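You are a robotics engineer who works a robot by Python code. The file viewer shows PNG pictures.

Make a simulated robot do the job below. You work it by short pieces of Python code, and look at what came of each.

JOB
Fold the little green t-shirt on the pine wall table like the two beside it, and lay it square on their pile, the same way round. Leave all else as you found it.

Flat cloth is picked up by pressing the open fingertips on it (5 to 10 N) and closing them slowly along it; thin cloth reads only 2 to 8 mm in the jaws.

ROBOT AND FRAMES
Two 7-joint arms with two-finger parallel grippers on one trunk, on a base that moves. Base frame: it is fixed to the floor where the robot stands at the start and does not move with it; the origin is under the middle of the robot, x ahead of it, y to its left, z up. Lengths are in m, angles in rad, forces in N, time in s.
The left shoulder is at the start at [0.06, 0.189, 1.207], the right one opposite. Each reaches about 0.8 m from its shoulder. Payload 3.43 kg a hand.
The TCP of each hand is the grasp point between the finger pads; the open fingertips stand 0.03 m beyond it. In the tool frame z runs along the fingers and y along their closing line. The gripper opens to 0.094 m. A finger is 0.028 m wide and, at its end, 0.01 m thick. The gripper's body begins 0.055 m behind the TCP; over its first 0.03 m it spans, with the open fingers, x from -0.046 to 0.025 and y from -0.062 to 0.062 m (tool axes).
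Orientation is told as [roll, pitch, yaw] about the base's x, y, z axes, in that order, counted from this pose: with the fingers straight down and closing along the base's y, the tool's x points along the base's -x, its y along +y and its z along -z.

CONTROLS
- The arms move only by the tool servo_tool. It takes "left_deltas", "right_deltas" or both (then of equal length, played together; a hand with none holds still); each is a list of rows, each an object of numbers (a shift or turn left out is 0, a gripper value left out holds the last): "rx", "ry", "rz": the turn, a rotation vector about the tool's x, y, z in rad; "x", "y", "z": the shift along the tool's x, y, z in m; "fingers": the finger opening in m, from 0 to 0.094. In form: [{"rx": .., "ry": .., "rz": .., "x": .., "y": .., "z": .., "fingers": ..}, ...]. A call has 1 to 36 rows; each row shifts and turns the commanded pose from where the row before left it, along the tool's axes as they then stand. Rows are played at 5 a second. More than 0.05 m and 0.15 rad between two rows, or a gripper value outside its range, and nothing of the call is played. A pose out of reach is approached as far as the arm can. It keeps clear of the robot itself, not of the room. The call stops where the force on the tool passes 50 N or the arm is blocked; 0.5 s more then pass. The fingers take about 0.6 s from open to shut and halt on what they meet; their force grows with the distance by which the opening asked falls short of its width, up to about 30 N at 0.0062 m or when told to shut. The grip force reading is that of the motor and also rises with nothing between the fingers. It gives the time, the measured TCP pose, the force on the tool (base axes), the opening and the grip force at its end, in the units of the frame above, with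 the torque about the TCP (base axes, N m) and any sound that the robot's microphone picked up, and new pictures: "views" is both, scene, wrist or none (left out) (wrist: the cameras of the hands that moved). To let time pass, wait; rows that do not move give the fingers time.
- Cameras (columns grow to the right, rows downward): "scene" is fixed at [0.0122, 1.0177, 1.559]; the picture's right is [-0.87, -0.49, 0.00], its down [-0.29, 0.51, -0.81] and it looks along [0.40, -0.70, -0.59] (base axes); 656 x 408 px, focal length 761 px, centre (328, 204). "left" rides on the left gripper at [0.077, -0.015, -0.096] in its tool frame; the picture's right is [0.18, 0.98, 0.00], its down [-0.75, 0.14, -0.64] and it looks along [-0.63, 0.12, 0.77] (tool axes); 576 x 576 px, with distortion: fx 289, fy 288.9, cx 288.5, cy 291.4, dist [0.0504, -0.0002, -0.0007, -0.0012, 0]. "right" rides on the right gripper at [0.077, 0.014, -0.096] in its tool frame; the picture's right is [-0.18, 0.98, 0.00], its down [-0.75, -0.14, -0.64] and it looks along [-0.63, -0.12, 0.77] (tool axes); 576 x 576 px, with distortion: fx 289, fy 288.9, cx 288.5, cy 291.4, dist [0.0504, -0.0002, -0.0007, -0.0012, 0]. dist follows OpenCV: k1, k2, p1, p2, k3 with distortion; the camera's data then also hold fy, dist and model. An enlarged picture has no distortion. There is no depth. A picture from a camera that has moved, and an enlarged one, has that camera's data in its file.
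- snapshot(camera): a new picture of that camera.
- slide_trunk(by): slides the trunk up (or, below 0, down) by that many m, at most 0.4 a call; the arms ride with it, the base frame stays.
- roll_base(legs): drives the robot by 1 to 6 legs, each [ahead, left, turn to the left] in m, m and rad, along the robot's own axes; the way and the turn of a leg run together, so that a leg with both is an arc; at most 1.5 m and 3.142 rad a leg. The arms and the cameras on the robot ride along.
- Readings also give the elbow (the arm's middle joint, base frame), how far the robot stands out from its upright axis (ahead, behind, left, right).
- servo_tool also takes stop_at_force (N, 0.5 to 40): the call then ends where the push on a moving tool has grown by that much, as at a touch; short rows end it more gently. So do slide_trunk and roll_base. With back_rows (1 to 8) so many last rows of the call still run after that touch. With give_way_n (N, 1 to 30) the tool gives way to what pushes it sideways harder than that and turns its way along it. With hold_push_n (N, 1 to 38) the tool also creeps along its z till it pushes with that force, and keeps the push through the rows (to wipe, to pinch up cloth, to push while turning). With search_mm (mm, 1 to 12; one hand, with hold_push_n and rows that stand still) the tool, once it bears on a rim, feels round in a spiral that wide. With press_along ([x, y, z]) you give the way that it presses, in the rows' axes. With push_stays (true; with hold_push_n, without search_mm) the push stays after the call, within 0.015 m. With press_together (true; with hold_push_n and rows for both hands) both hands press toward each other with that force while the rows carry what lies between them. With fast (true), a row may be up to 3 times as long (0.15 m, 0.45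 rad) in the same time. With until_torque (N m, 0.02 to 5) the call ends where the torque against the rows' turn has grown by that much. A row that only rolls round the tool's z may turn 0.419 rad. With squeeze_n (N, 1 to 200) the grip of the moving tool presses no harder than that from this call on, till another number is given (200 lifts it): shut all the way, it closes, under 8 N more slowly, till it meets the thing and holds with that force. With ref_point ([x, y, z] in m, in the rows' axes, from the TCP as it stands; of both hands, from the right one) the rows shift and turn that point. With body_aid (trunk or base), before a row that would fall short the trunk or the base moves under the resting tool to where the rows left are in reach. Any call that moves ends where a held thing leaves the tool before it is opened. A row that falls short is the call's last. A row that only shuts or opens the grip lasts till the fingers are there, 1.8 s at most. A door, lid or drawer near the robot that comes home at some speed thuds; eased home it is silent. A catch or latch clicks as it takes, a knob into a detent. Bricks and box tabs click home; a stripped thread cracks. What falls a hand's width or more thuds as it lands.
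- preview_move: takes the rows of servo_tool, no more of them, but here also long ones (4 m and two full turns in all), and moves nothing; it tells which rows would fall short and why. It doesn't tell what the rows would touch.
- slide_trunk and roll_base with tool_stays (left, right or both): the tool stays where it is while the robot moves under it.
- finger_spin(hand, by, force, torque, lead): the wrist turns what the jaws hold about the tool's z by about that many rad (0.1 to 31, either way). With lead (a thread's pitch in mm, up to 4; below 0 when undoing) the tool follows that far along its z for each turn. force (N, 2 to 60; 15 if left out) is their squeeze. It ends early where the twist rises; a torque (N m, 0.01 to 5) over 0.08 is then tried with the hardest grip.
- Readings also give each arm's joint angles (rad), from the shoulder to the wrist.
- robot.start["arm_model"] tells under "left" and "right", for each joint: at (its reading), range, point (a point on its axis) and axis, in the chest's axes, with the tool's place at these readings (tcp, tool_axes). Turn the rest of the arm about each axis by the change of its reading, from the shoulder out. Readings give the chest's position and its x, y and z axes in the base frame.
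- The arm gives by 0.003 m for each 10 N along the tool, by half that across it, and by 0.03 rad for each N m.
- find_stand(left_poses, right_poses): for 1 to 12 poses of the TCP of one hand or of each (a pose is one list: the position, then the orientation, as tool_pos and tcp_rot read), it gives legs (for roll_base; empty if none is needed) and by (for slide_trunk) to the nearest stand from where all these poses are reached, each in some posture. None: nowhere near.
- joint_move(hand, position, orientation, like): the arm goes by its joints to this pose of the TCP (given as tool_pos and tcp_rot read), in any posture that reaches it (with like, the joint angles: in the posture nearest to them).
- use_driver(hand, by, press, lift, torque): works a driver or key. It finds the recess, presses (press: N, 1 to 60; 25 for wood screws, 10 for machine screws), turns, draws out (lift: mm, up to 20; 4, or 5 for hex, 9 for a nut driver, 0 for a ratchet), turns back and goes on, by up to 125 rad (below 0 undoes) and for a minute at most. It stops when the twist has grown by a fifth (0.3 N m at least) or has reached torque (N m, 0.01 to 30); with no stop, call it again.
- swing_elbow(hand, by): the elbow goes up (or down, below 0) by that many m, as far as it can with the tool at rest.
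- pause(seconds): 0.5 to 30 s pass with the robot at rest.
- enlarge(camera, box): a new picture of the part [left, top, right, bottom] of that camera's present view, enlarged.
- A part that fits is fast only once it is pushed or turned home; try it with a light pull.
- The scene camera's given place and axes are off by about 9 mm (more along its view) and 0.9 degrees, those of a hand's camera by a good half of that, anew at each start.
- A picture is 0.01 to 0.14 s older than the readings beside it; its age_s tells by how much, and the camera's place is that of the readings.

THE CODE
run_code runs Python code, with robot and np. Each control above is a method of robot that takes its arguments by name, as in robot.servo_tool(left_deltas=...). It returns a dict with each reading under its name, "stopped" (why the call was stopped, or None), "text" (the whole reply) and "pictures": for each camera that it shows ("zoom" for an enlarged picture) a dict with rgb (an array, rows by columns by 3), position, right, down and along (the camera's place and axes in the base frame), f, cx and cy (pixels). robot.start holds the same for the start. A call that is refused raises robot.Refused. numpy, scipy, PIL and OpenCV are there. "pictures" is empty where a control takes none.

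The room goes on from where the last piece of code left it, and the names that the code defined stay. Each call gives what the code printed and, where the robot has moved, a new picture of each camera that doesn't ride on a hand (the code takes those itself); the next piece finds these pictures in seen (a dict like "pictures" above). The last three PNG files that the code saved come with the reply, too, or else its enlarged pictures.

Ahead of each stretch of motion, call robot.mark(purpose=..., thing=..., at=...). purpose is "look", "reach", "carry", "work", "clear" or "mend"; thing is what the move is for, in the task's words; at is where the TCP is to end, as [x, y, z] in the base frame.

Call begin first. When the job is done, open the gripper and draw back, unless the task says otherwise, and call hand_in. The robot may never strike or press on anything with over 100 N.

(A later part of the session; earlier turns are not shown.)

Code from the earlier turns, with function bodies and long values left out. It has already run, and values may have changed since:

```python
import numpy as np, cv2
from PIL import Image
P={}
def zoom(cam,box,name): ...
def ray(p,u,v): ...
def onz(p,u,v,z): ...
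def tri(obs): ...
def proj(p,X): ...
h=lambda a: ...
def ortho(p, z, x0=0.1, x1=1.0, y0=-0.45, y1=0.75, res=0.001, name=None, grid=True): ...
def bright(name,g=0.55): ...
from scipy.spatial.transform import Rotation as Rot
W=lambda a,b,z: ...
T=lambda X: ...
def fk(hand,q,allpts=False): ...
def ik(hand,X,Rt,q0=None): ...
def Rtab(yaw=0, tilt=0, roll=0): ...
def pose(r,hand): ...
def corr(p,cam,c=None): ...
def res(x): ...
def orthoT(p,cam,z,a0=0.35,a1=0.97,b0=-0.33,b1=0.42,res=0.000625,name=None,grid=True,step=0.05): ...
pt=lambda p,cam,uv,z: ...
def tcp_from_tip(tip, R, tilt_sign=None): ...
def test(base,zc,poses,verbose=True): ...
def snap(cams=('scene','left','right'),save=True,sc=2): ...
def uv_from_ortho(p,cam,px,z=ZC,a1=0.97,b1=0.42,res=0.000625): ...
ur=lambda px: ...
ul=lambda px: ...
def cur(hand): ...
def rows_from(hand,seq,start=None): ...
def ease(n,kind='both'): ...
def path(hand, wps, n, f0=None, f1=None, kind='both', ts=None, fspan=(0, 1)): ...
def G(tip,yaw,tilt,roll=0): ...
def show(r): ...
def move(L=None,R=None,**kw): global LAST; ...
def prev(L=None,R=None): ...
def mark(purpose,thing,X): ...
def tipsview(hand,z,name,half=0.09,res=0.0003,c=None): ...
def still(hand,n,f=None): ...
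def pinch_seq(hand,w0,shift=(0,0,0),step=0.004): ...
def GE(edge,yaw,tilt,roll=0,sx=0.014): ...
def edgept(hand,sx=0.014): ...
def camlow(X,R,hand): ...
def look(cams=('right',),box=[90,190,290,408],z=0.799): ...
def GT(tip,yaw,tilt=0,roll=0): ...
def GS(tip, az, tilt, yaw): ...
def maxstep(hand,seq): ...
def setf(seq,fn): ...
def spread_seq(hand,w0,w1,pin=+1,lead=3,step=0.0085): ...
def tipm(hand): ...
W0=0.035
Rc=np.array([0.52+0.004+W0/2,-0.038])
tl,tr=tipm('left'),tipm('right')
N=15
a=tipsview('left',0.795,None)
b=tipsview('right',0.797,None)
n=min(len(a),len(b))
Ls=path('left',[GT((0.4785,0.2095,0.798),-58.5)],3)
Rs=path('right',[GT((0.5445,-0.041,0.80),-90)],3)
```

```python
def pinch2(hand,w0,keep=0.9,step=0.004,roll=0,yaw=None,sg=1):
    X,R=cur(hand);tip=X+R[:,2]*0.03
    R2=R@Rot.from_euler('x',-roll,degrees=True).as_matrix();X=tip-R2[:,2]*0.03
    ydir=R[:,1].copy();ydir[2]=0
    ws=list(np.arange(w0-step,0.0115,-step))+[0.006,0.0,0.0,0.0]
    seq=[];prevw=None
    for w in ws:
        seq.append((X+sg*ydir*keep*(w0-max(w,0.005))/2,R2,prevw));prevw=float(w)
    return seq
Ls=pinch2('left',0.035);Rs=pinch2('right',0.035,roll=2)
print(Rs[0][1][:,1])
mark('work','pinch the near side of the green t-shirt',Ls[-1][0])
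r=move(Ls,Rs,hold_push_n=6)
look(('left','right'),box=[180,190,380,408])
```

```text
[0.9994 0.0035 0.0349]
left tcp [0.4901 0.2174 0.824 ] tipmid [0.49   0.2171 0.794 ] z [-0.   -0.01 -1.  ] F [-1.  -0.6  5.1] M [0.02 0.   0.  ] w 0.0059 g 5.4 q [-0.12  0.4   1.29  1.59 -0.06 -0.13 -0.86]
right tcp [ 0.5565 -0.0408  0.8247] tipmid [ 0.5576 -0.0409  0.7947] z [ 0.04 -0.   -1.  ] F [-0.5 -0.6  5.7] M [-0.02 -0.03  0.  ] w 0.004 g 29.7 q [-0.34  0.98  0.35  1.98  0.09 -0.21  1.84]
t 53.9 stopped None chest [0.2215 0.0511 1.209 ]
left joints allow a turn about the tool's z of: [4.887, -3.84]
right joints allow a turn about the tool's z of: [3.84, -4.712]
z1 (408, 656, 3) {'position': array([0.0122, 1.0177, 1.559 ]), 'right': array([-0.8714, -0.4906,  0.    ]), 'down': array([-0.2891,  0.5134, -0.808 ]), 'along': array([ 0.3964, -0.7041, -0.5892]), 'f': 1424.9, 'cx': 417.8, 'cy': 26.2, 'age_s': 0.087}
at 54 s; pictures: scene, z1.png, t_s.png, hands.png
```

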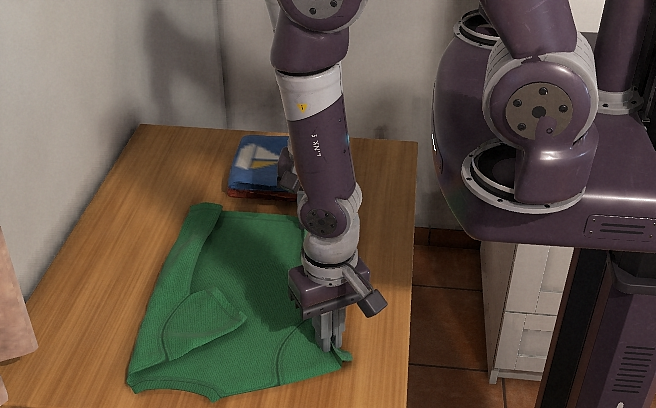

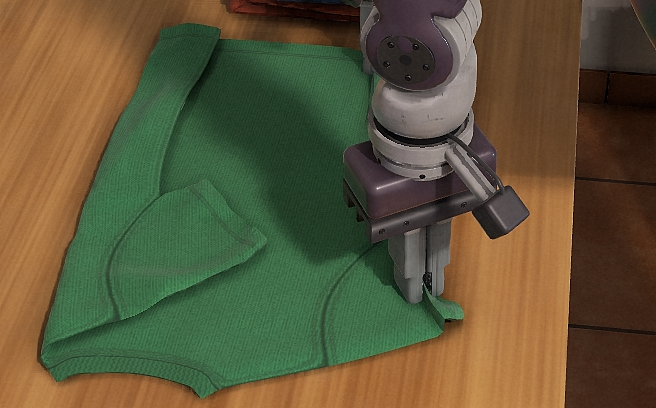

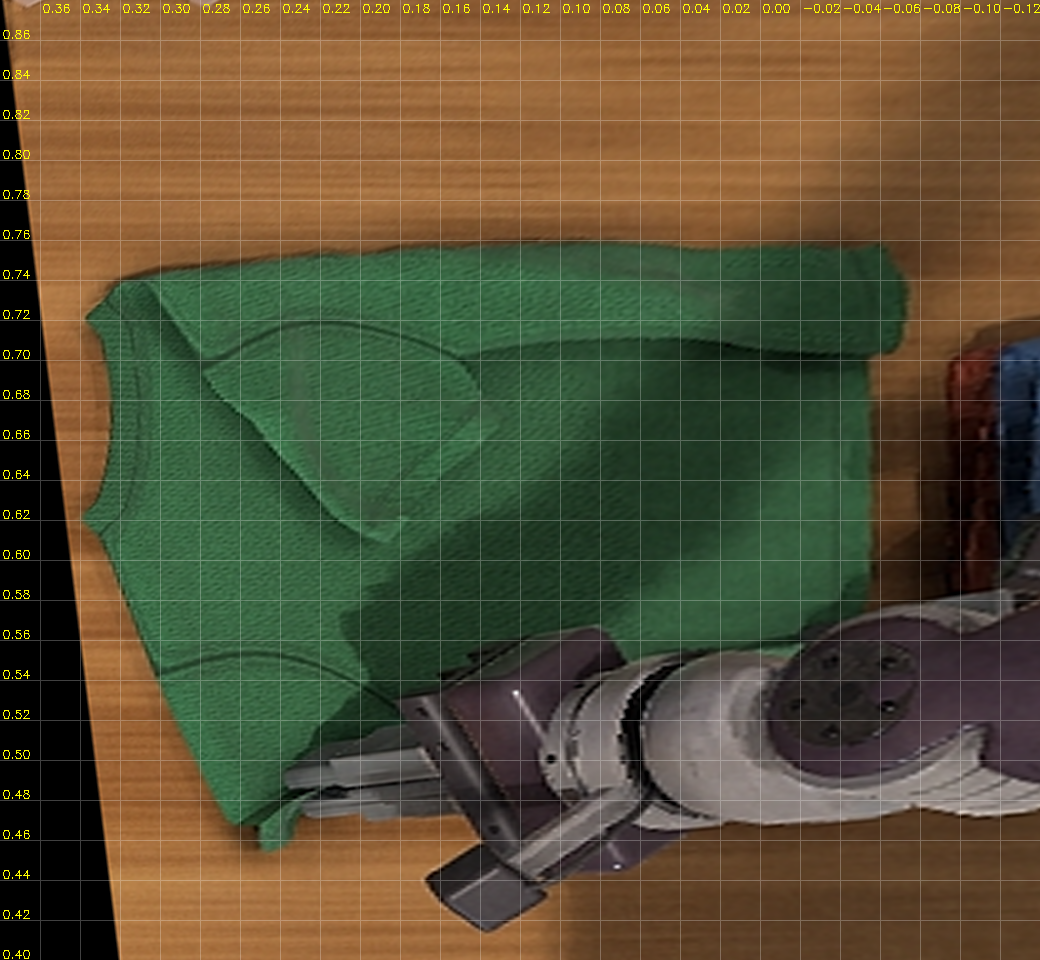

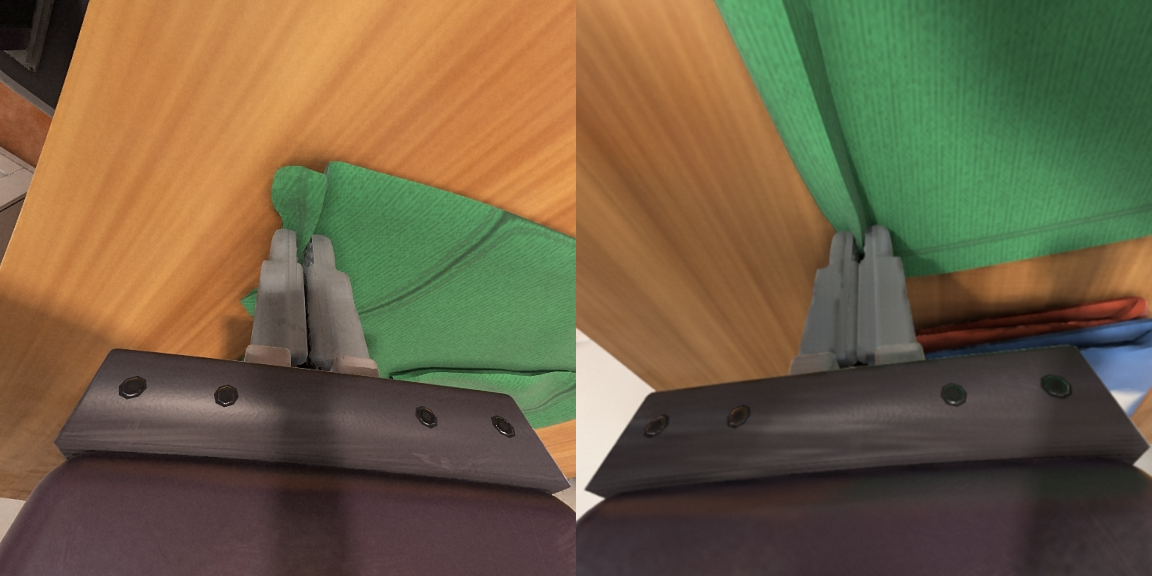

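```python
def GB(tip,yaw,lean,az=0):
    # heading yaw; fingers lean toward azimuth az by lean (deg)
    ax=np.array([np.sin(np.radians(az)),-np.cos(np.radians(az)),0])
    R=Rot.from_rotvec(ax*np.radians(lean)).as_matrix()@Rtab(yaw,0)
    return np.array(tip)-R@np.array([0,0,0.03]),R
print(GB((0,0,0),-90,-20)[1][:,2])
N=16;ts=[0,0.2,0.45,0.72,1]
Ls=path('left',[GB((0.508,0.219,0.832),-64,0),GB((0.562,0.221,0.868),-82,-4),GB((0.625,0.222,0.858),-103,-10),GB((0.664,0.223,0.815),-120,-15)],N,ts=ts)
Rs=path('right',[GB((0.562,-0.041,0.806),-90,0),GB((0.576,-0.041,0.818),-90,-8),GB((0.593,-0.041,0.82),-90,-17),GB((0.604,-0.041,0.814),-90,-25)],N,ts=ts)
print(maxstep('left',Ls),maxstep('right',Rs))
pr=prev(Ls,Rs)
```

```text
[-0.342   0.     -0.9397]
(np.float64(0.022764162647379613), np.float64(0.11641717316769053)) (np.float64(0.007469275358200872), np.float64(0.04799371372468138))
every row is in reach
at 54 s; pictures: scene
```

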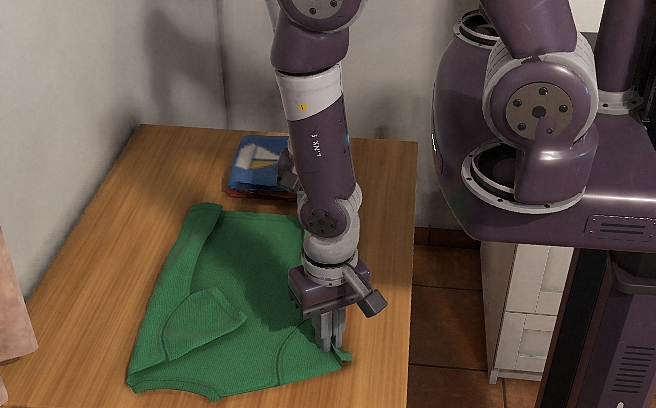

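```python
def mkL(l): return path('left',[GB((0.508,0.219,0.832),-64,0),GB((0.562,0.221,0.868),-82,l*0.25),GB((0.625,0.222,0.858),-103,l*0.65),GB((0.664,0.223,0.815),-120,l)],N,ts=ts)
def mkR(l): return path('right',[GB((0.562,-0.041,0.806),-90,0),GB((0.576,-0.041,0.818),-90,l*0.3),GB((0.593,-0.041,0.82),-90,l*0.68),GB((0.604,-0.041,0.814),-90,l)],N,ts=ts)
bl,br=-15,-25
for l in(-20,-25,-30):
    if 'every row' in prev(L=mkL(l))['text']: bl=l
    else: break
for l in(-30,-35,-40):
    if 'every row' in prev(R=mkR(l))['text']: br=l
    else: break
print(bl,br)
Ls,Rs=mkL(bl),mkR(br)
if 'every row' in prev(Ls,Rs)['text']:
    mark('work','fold the near side of the green t-shirt',Ls[-1][0])
    r=move(Ls,Rs)
    look(('left','right'),box=[110,190,330,408])
```

```text
every row is in reach
every row is in reach
left hand would fall short: row 14, 15, 16 (row 14: joint 6 at its end (1 is at the shoulder); short by 0.007 m and 0.035 rad; no clear posture reaches the last pose from here; it does with the base 0.1 m ahead and 0.0 to the left; it does with the tool turned by [0.227, -0.035, -0.122] rad about the base axes; with body_aid the robot looks for a place from which the rows are in reach)
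every row is in reach
every row is in reach
right hand would fall short: row 14, 15 (row 14: joint 6 at its end (1 is at the shoulder); short by 0.004 m and 0.035 rad; no clear posture reaches the last pose from here; it does with the base 0.1 m ahead and 0.0 to the left; it does with the tool turned by [0.192, 0.087, -0.175] rad about the base axes; with body_aid the robot looks for a place from which the rows are in reach)
-25 -35
every row is in reach
left tcp [0.6769 0.2219 0.8402] tipmid [0.6643 0.222  0.813 ] z [-0.42  0.01 -0.91] F [-0.2  0.2  0.5] M [-0.03 -0.05  0.06] w 0.0037 g 30.2 q [-0.06  1.24  0.28  1.07  0.01  0.99 -2.06]
right tcp [ 0.6188 -0.0408  0.839 ] tipmid [ 0.6027 -0.0408  0.8137] z [-0.54  0.   -0.84] F [-0.2  0.2  0.2] M [-0.   -0.09  0.  ] w 0.0037 g 29.7 q [-0.2   1.32  0.04  1.37  0.14  0.96  1.67]
t 58.4 stopped None chest [0.2236 0.0513 1.212 ]
left joints allow a turn about the tool's z of: [0.873, -5.061]
right joints allow a turn about the tool's z of: [1.222, -4.538]
z1 (408, 656, 3) {'position': array([0.0122, 1.0177, 1.559 ]), 'right': array([-0.8714, -0.4906,  0.    ]), 'down': array([-0.2891,  0.5134, -0.808 ]), 'along': array([ 0.3964, -0.7041, -0.5892]), 'f': 1424.9, 'cx': 530.1, 'cy': 26.2, 'age_s': 0.052}
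at 59 s; pictures: scene, z1.png, t_s.png, hands.png
```

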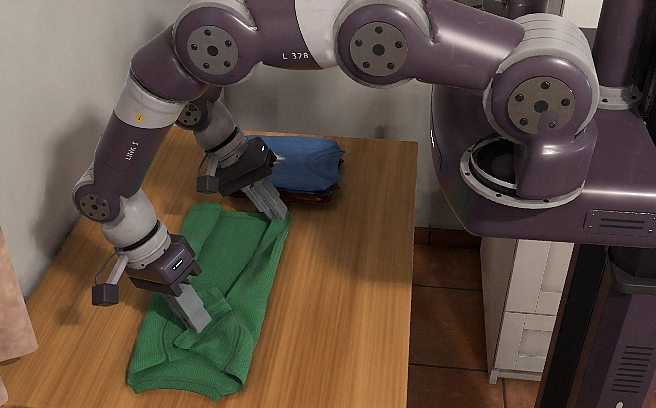

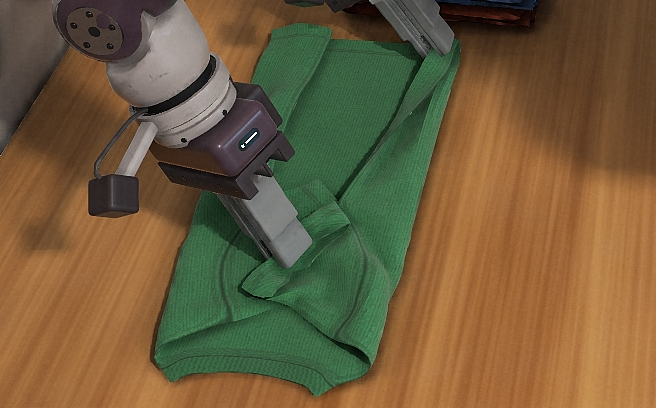

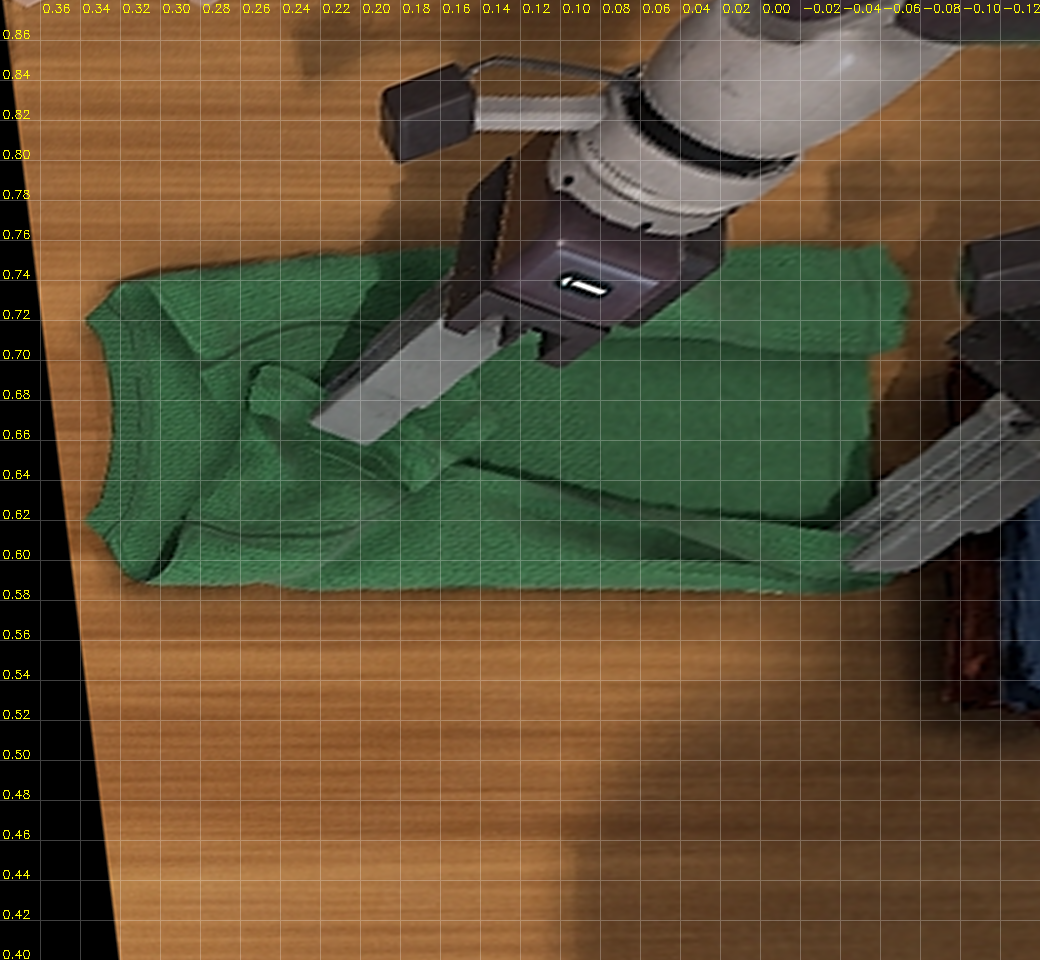

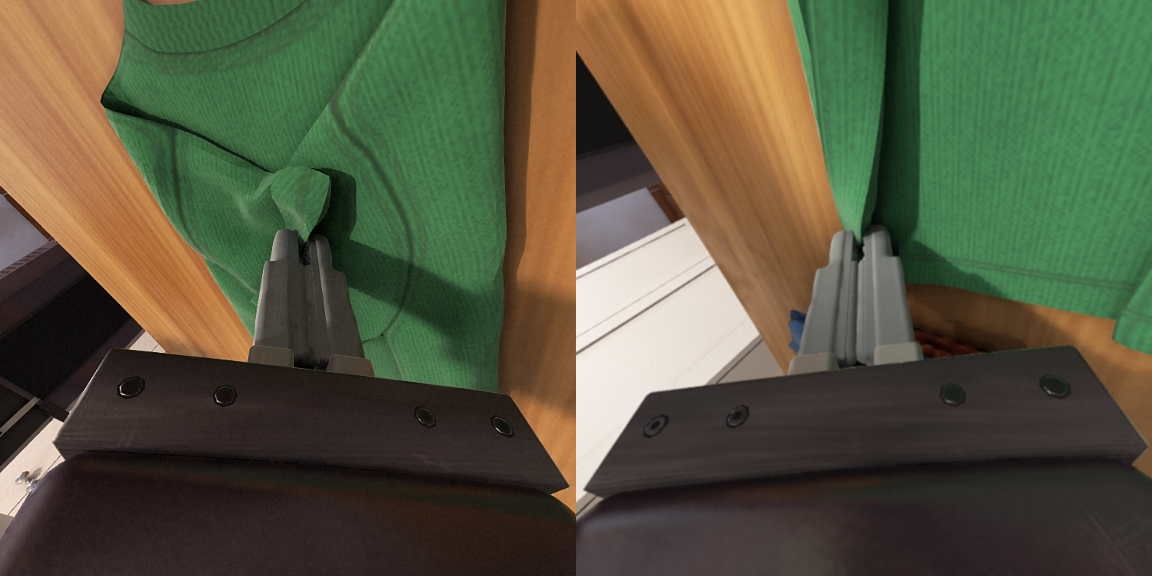

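```python
l1=GB((0.668,0.222,0.811),-120,-22);r1=GB((0.611,-0.041,0.811),-90,-31)
Ls=path('left',[l1],2,kind='lin');Rs=path('right',[r1],2,kind='lin')
Ls=setf(Ls,lambda i:0.0);Rs=setf(Rs,lambda i:0.0)
Ls+=[(*l1,0.018)]+[(*GB((0.668+0.003*k,0.222,0.811+0.010*k),-120,-22+4.5*k),0.018) for k in(1,2,3)]
Rs+=[(*r1,0.018)]+[(*GB((0.611+0.005*k,-0.041,0.811+0.010*k),-90,-31+5*k),0.018) for k in(1,2,3)]
if 'every row' in prev(Ls,Rs)['text']:
    mark('clear','near side of the green t-shirt',Ls[-1][0])
    r=move(Ls,Rs)
    look(('left','right'),box=[110,190,330,408])
```

```text
every row is in reach
left tcp [0.6814 0.2229 0.8708] tipmid [0.677  0.2227 0.8411] z [-0.15 -0.01 -0.99] F [-0.3  0.1 -0.3] M [-0.01 -0.03  0.  ] w 0.0177 g 0.0 q [-0.05  1.01  0.28  1.46  0.02  0.54 -2.07]
right tcp [ 0.634  -0.0412  0.8702] tipmid [ 0.6258 -0.0413  0.8413] z [-0.27 -0.   -0.96] F [-0.  -0.1 -0.1] M [ 0.01 -0.    0.  ] w 0.0177 g 0.1 q [-0.22  1.04  0.2   1.59  0.11  0.59  1.7 ]
t 60.9 stopped None chest [0.2236 0.0514 1.2153]
left joints allow a turn about the tool's z of: [0.873, -5.061]
right joints allow a turn about the tool's z of: [1.222, -4.712]
z1 (408, 656, 3) {'position': array([0.0122, 1.0177, 1.559 ]), 'right': array([-0.8714, -0.4906,  0.    ]), 'down': array([-0.2891,  0.5134, -0.808 ]), 'along': array([ 0.3964, -0.7041, -0.5892]), 'f': 1424.9, 'cx': 530.1, 'cy': 26.2, 'age_s': 0.042}
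at 61 s; pictures: scene, z1.png, t_s.png, hands.png
```

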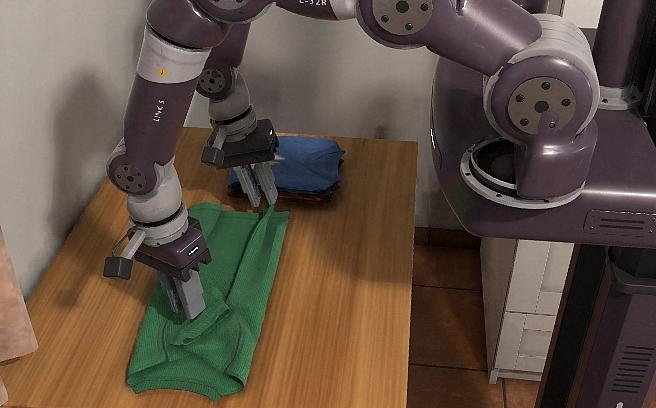

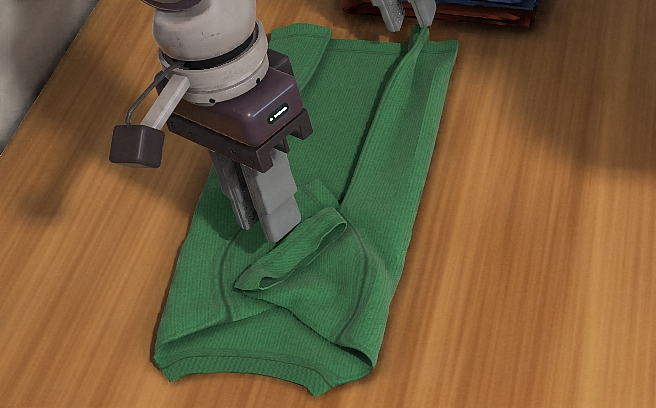

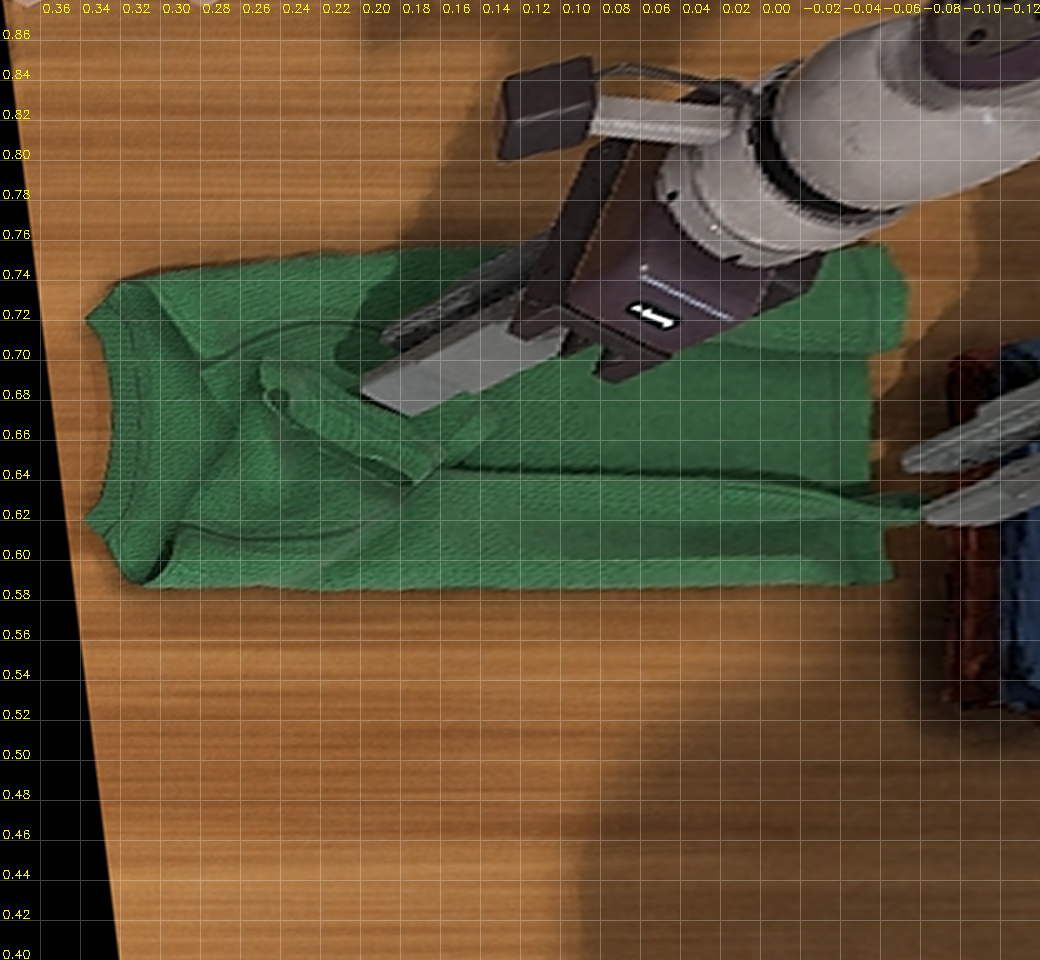

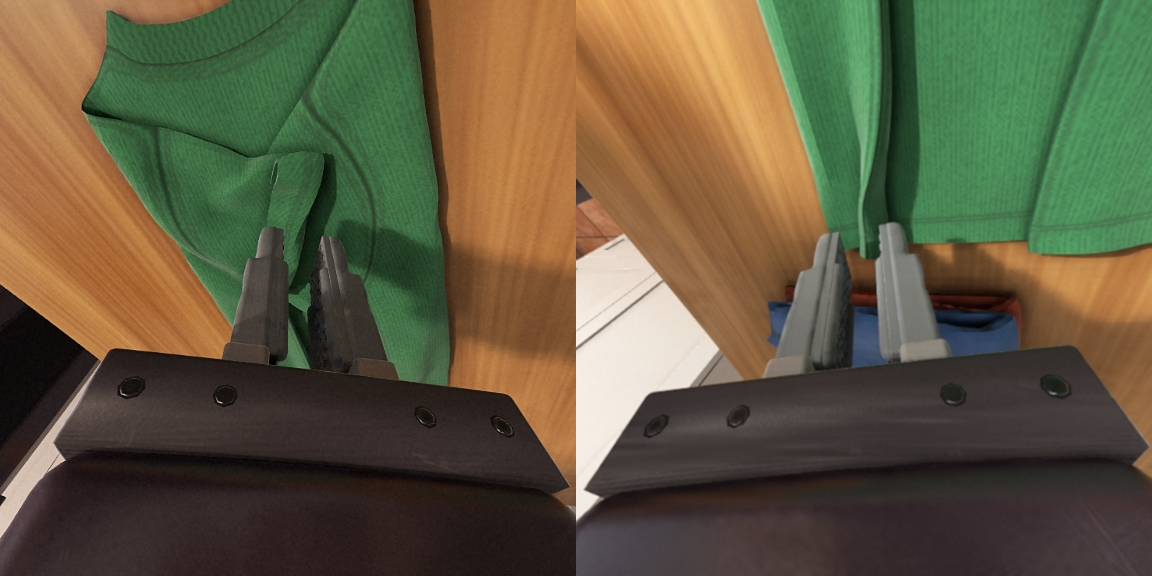

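```python
Ls=setf(path('left',[GT((0.648,0.228,0.838),-120,0,2),GT((0.636,0.233,0.82),-120,0,4),GT((0.636,0.233,0.803),-120,0,4)],8),lambda i:0.004)
Rs=setf(path('right',[GT((0.607,-0.038,0.84),-90,0,0),GT((0.602,-0.036,0.822),-90,0,4),GT((0.602,-0.036,0.801),-90,0,4)],8),lambda i:0.004)
print(maxstep('left',Ls),maxstep('right',Rs))
if 'every row' in prev(Ls,Rs)['text']:
    mark('work','smooth the near cuff and hem corner of the green t-shirt',Ls[-1][0])
    r=move(Ls,Rs)
    snap(save=False);Image.fromarray(np.hstack([P[c]['rgb'] for c in('left','right')])).save('hands.png')
```

```text
(np.float64(0.013816327823625223), np.float64(0.053634716272361056)) (np.float64(0.01354464543301006), np.float64(0.08427702644041726))
every row is in reach
left tcp [0.6344 0.2337 0.8331] tipmid [0.6362 0.2327 0.8032] z [ 0.06 -0.03 -1.  ] F [0.  0.  0.1] M [ 0.01 -0.    0.  ] w 0.0031 g 0.0 q [-0.01  0.77  0.7   1.54  0.42  0.08 -2.52]
right tcp [ 0.5978 -0.0336  0.8316] tipmid [ 0.5996 -0.0333  0.8017] z [ 0.06  0.01 -1.  ] F [ 0.2  0.  -0.1] M [-0.    0.02  0.01] w 0.0037 g 0.2 q [-0.31  0.85  0.52  1.77  0.18 -0.06  1.72]
t 63.2 stopped None chest [0.2227 0.0512 1.2043]
left joints allow a turn about the tool's z of: [0.698, -6.283]
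right joints allow a turn about the tool's z of: [3.84, -4.887]
at 63 s; pictures: scene, hands.png
```

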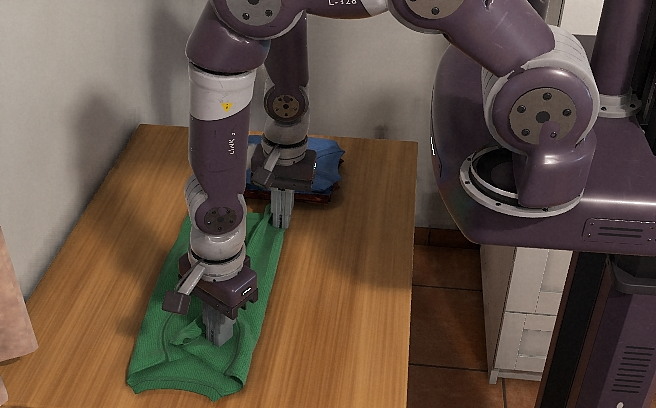

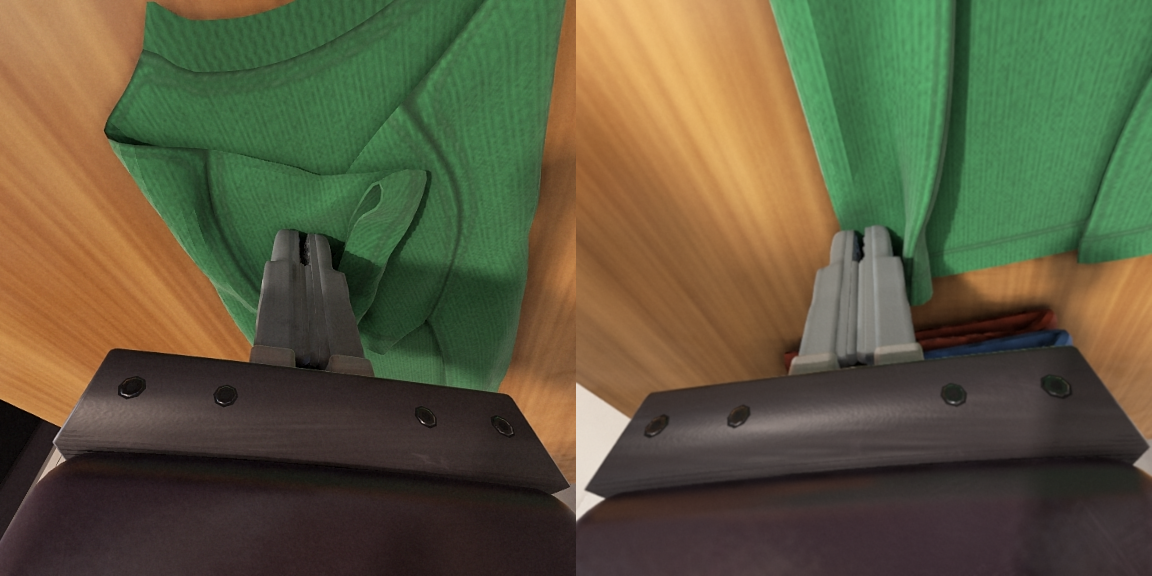

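```python
Ls=spread_seq('left',0.004,0.09,pin=-1,lead=4,step=0.009);Rs=spread_seq('right',0.004,0.058,pin=-1,lead=4,step=0.0055)
print(len(Ls),len(Rs))
mark('work','smooth the near cuff and hem corner of the green t-shirt',Ls[-1][0])
r=move(Ls,Rs,hold_push_n=3)
look(('left','right'),box=[110,190,330,408])
```

```text
15 15
left tcp [0.671  0.2127 0.8299] tipmid [0.6726 0.2118 0.8   ] z [ 0.06 -0.03 -1.  ] F [-0.4 -0.3  3. ] M [0.02 0.19 0.05] w 0.0905 g 0.0 q [-0.07  0.96  0.42  1.56  0.2   0.15 -2.24]
right tcp [ 0.6258 -0.0338  0.8265] tipmid [ 0.6277 -0.0335  0.7966] z [ 0.06  0.01 -1.  ] F [-0.4 -0.2  1. ] M [ 0.   -0.02  0.01] w 0.0577 g 0.0 q [-0.28  1.02  0.26  1.82  0.35 -0.02  1.52]
t 66.6 stopped None chest [0.2226 0.0512 1.2044]
left joints allow a turn about the tool's z of: [0.698, -5.411]
right joints allow a turn about the tool's z of: [3.84, -4.887]
z1 (408, 656, 3) {'position': array([0.0122, 1.0177, 1.559 ]), 'right': array([-0.8714, -0.4906,  0.    ]), 'down': array([-0.2891,  0.5134, -0.808 ]), 'along': array([ 0.3964, -0.7041, -0.5892]), 'f': 1424.9, 'cx': 530.1, 'cy': 26.2, 'age_s': 0.083}
at 67 s; pictures: scene, z1.png, t_s.png, hands.png
```

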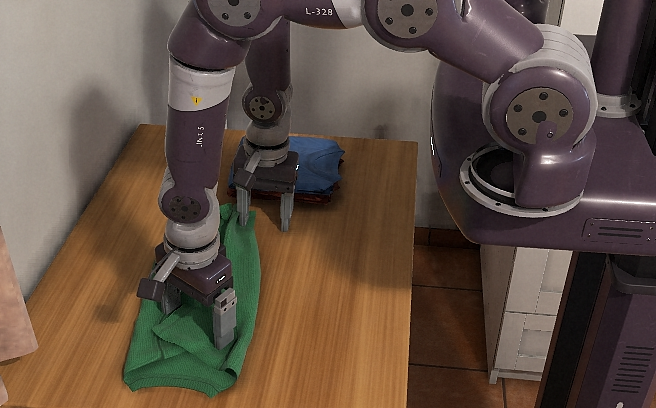

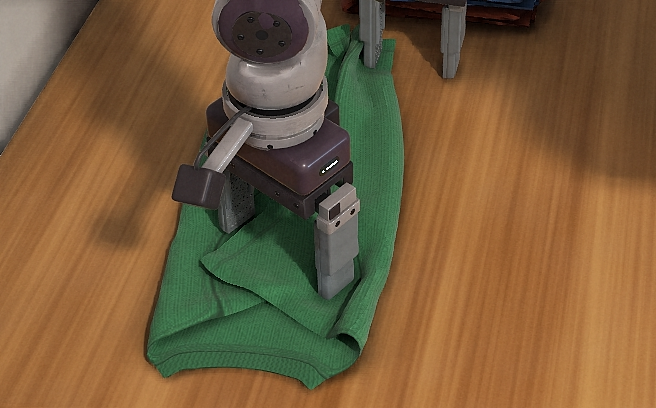

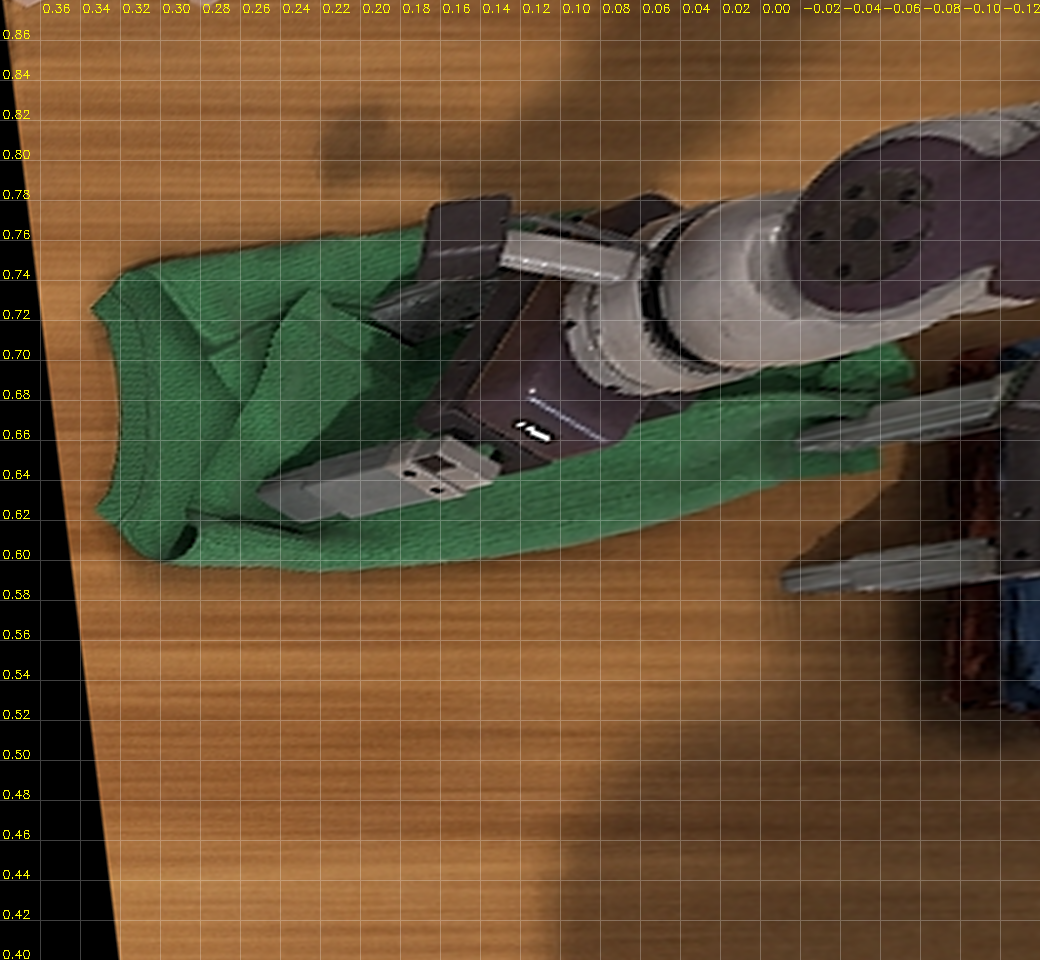

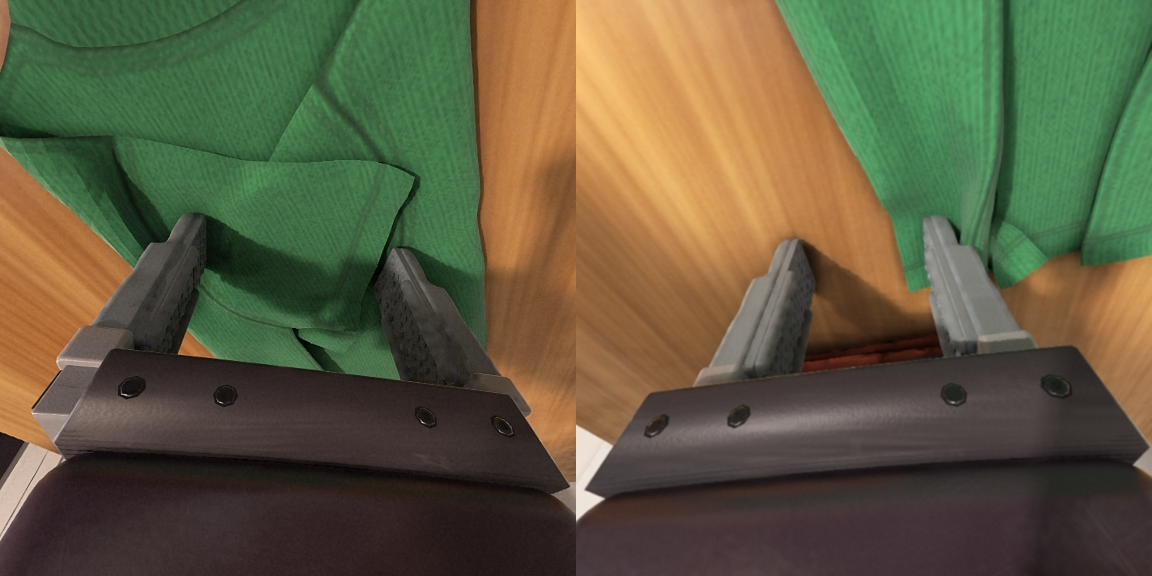

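```python
zoom('right',[260,120,576,330],'z1')
orthoT(P['right'],'right',0.799,name='t_r',a0=0.55,a1=0.85,b0=-0.12,b1=0.14,res=0.0004,step=0.02)
orthoT(P['left'],'left',0.799,name='t_l',a0=0.55,a1=0.85,b0=0.0,b1=0.36,res=0.0004,step=0.02)
```

```text
z1 (576, 576, 3) {'position': array([0.5671, 0.286 , 0.9237]), 'right': array([0.9758, 0.2116, 0.0559]), 'down': array([ 0.1312, -0.7698,  0.6247]), 'along': array([ 0.1752, -0.6022, -0.7789]), 'f': 547.2, 'cx': 53.8, 'cy': 410.7, 'age_s': 0.042}
at 67 s; pictures: z1.png, t_r.png, t_l.png
```

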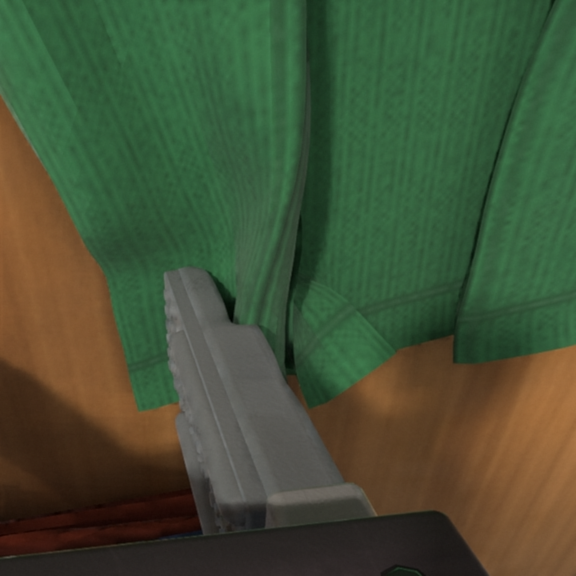

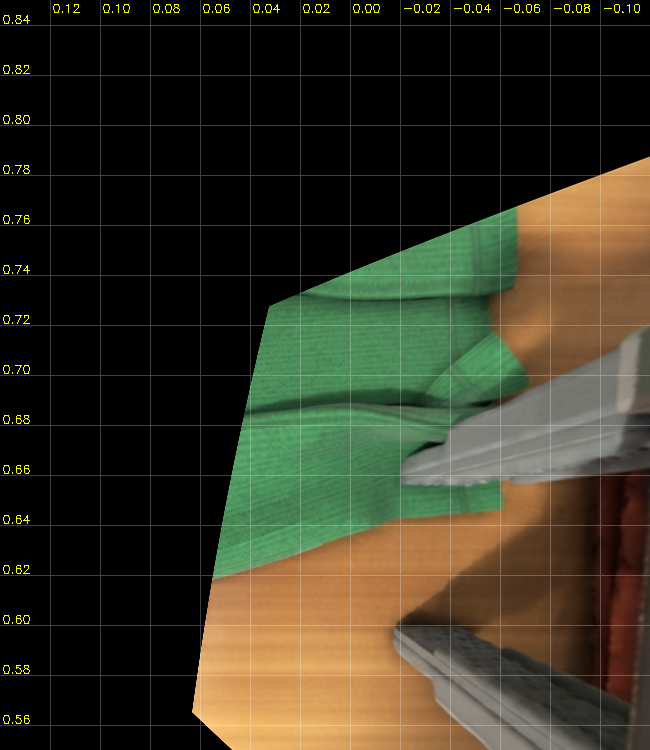

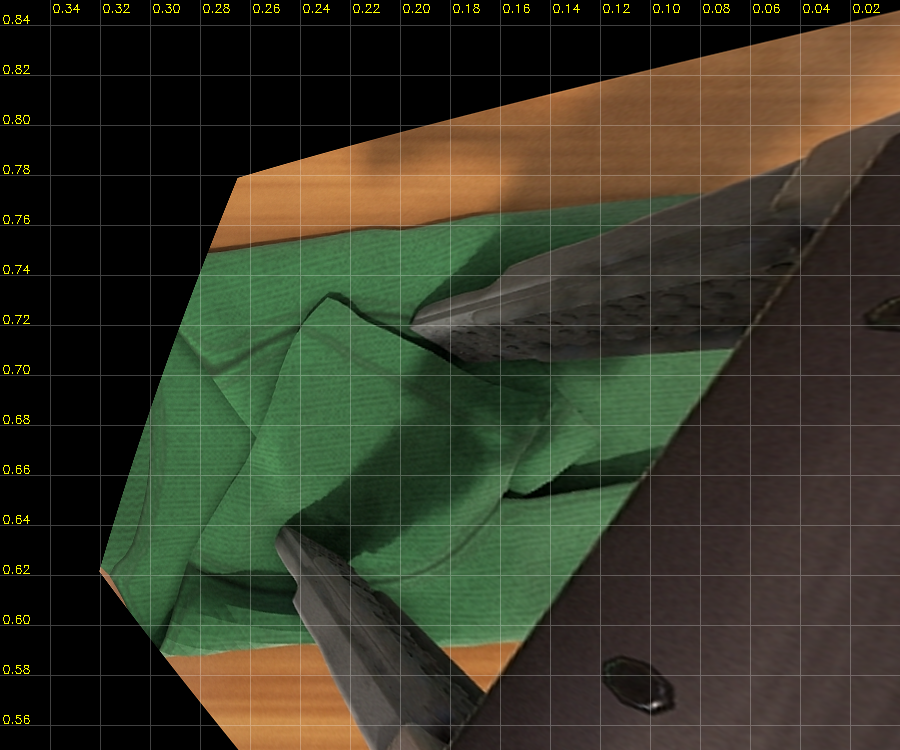

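```python
X,R=cur('right');yo=0.0577/2+0.005
ftip=X+R@[0,yo,0.03];print(ftip)
def GF(tip,yaw,roll,yo):
    R=Rtab(yaw,0,roll);return np.array(tip)-R@np.array([0,yo,0.03]),R
Rs=[(*GF(ftip+[0,0,-0.0005],-90,0,yo),None),(*GF(ftip+[0,0,-0.001],-90,-4,yo),None),(*GF(ftip+[-0.002,0,-0.001],-90,-4,yo),None)]
for u in ease(9): Rs.append((*GF(ftip+[-0.002-0.056*u,0,-0.001],-90,-4,yo),None))
mark('mend','hem of the green t-shirt',Rs[-1][0])
r=move(None,Rs,hold_push_n=3)
look(('left','right'),box=[110,190,330,408])
```

```text
[ 0.6615 -0.0335  0.7986]
left tcp [0.6711 0.2127 0.8298] tipmid [0.6727 0.2117 0.7999] z [ 0.06 -0.03 -1.  ] F [-0.8 -0.1  3.3] M [0.05 0.21 0.04] w 0.0905 g 0.1 q [-0.07  0.96  0.42  1.57  0.2   0.15 -2.24]
right tcp [ 0.6265 -0.0348  0.8264] tipmid [ 0.6278 -0.0344  0.7964] z [ 0.04  0.01 -1.  ] F [-0.4  0.7  2.5] M [ 0.04 -0.07  0.04] w 0.0577 g 0.0 q [-0.28  1.06  0.18  1.86  0.37 -0.    1.49]
t 67.1 stopped None chest [0.2227 0.0512 1.2044]
right hand out of reach, approached as far as the arm can: row 1 (row 1: the arm can't take that pose from this posture; short by 0.002 m and 0.035 rad)
right joints allow a turn about the tool's z of: [4.014, -4.887]
z1 (408, 656, 3) {'position': array([0.0122, 1.0177, 1.559 ]), 'right': array([-0.8714, -0.4906,  0.    ]), 'down': array([-0.2891,  0.5134, -0.808 ]), 'along': array([ 0.3964, -0.7041, -0.5892]), 'f': 1424.9, 'cx': 530.1, 'cy': 26.2, 'age_s': 0.078}
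at 67 s; pictures: scene, z1.png, t_s.png, hands.png
```

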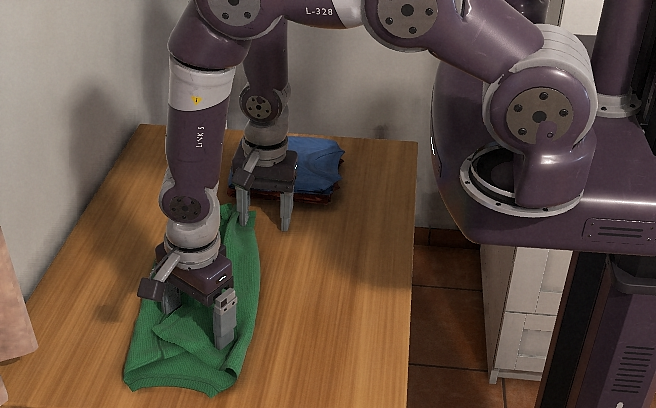

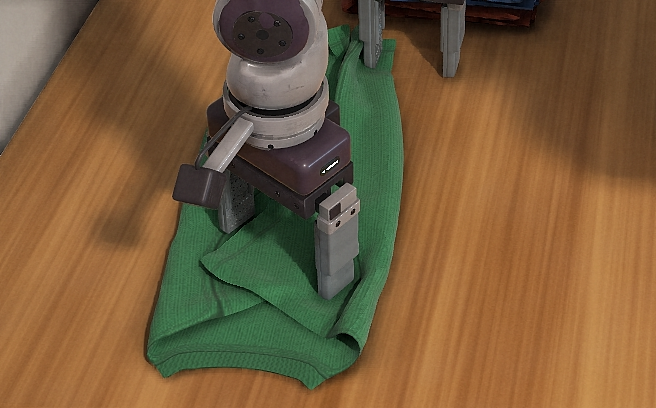

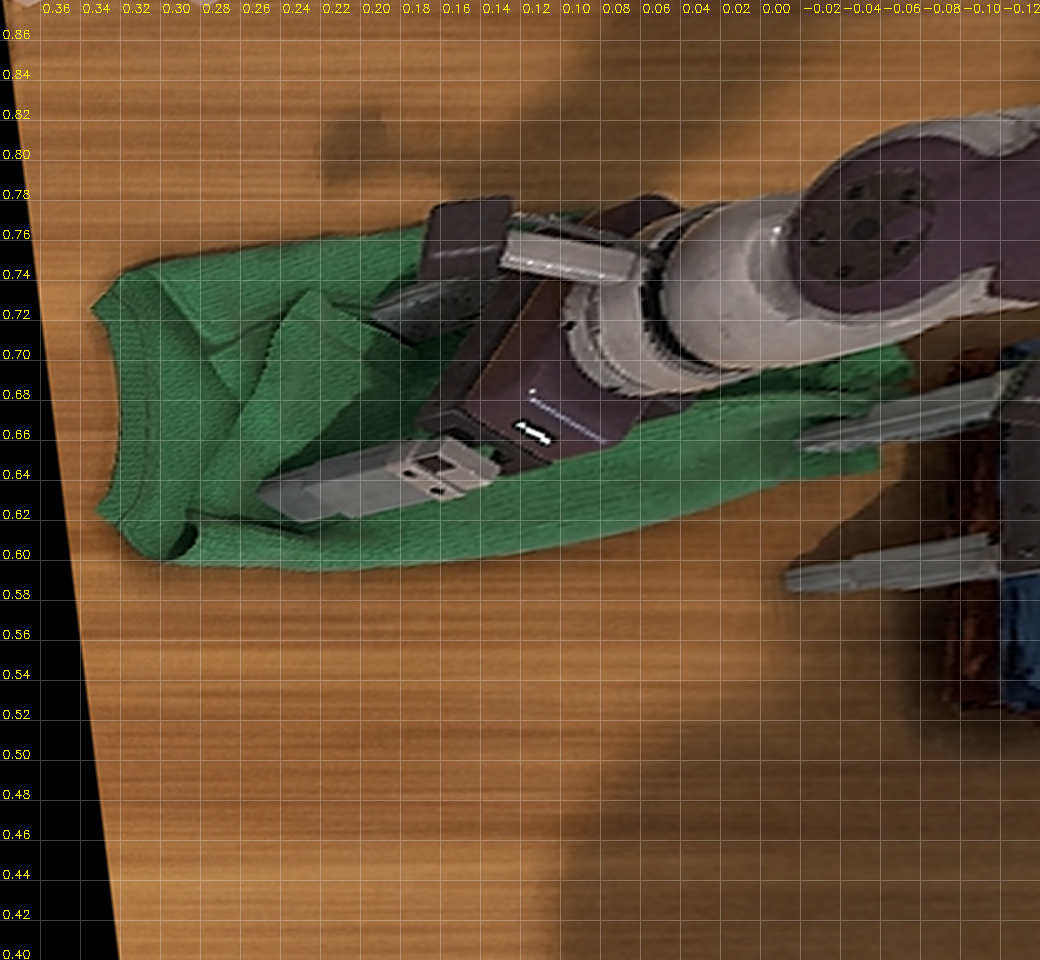

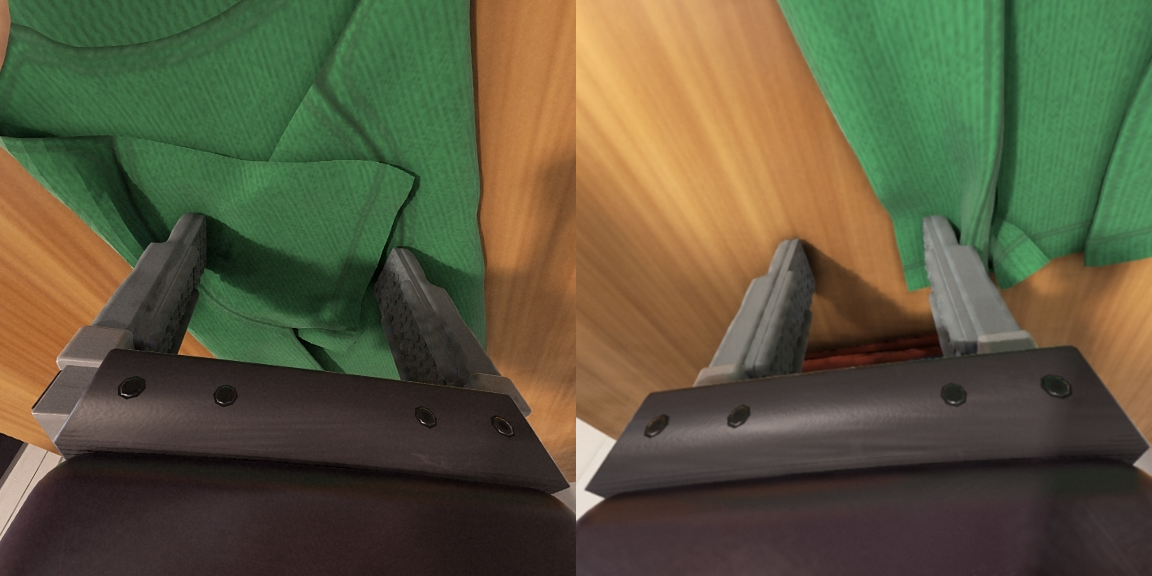

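```python
X,R=cur('right')
Rs=[(X+np.array([-0.058*u,0,-0.0005]),R,None) for u in ease(9)]
if 'every row' in prev(R=Rs)['text']:
    mark('mend','hem of the green t-shirt',Rs[-1][0])
    r=move(None,Rs,hold_push_n=3)
    look(('left','right'),box=[110,190,330,408])
```

```text
every row is in reach
left tcp [0.6711 0.2127 0.8299] tipmid [0.6727 0.2117 0.8   ] z [ 0.06 -0.03 -1.  ] F [-0.5  0.   3.1] M [0.04 0.19 0.04] w 0.0905 g 0.3 q [-0.07  0.96  0.42  1.56  0.2   0.15 -2.23]
right tcp [ 0.6267 -0.0346  0.8265] tipmid [ 0.628  -0.0343  0.7965] z [ 0.04  0.01 -1.  ] F [-0.6  0.5  2.1] M [ 0.03 -0.04  0.03] w 0.0577 g 0.0 q [-0.28  1.06  0.18  1.86  0.37 -0.    1.49]
t 67.6 stopped None chest [0.2226 0.0511 1.2044]
right hand out of reach, approached as far as the arm can: row 1 (row 1: the arm can't take that pose from this posture; short by 0.004 m and 0.0 rad)
right joints allow a turn about the tool's z of: [4.014, -4.712]
z1 (408, 656, 3) {'position': array([0.0122, 1.0177, 1.559 ]), 'right': array([-0.8714, -0.4906,  0.    ]), 'down': array([-0.2891,  0.5134, -0.808 ]), 'along': array([ 0.3964, -0.7041, -0.5892]), 'f': 1424.9, 'cx': 530.1, 'cy': 26.2, 'age_s': 0.059}
at 68 s; pictures: scene, z1.png, t_s.png, hands.png
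```

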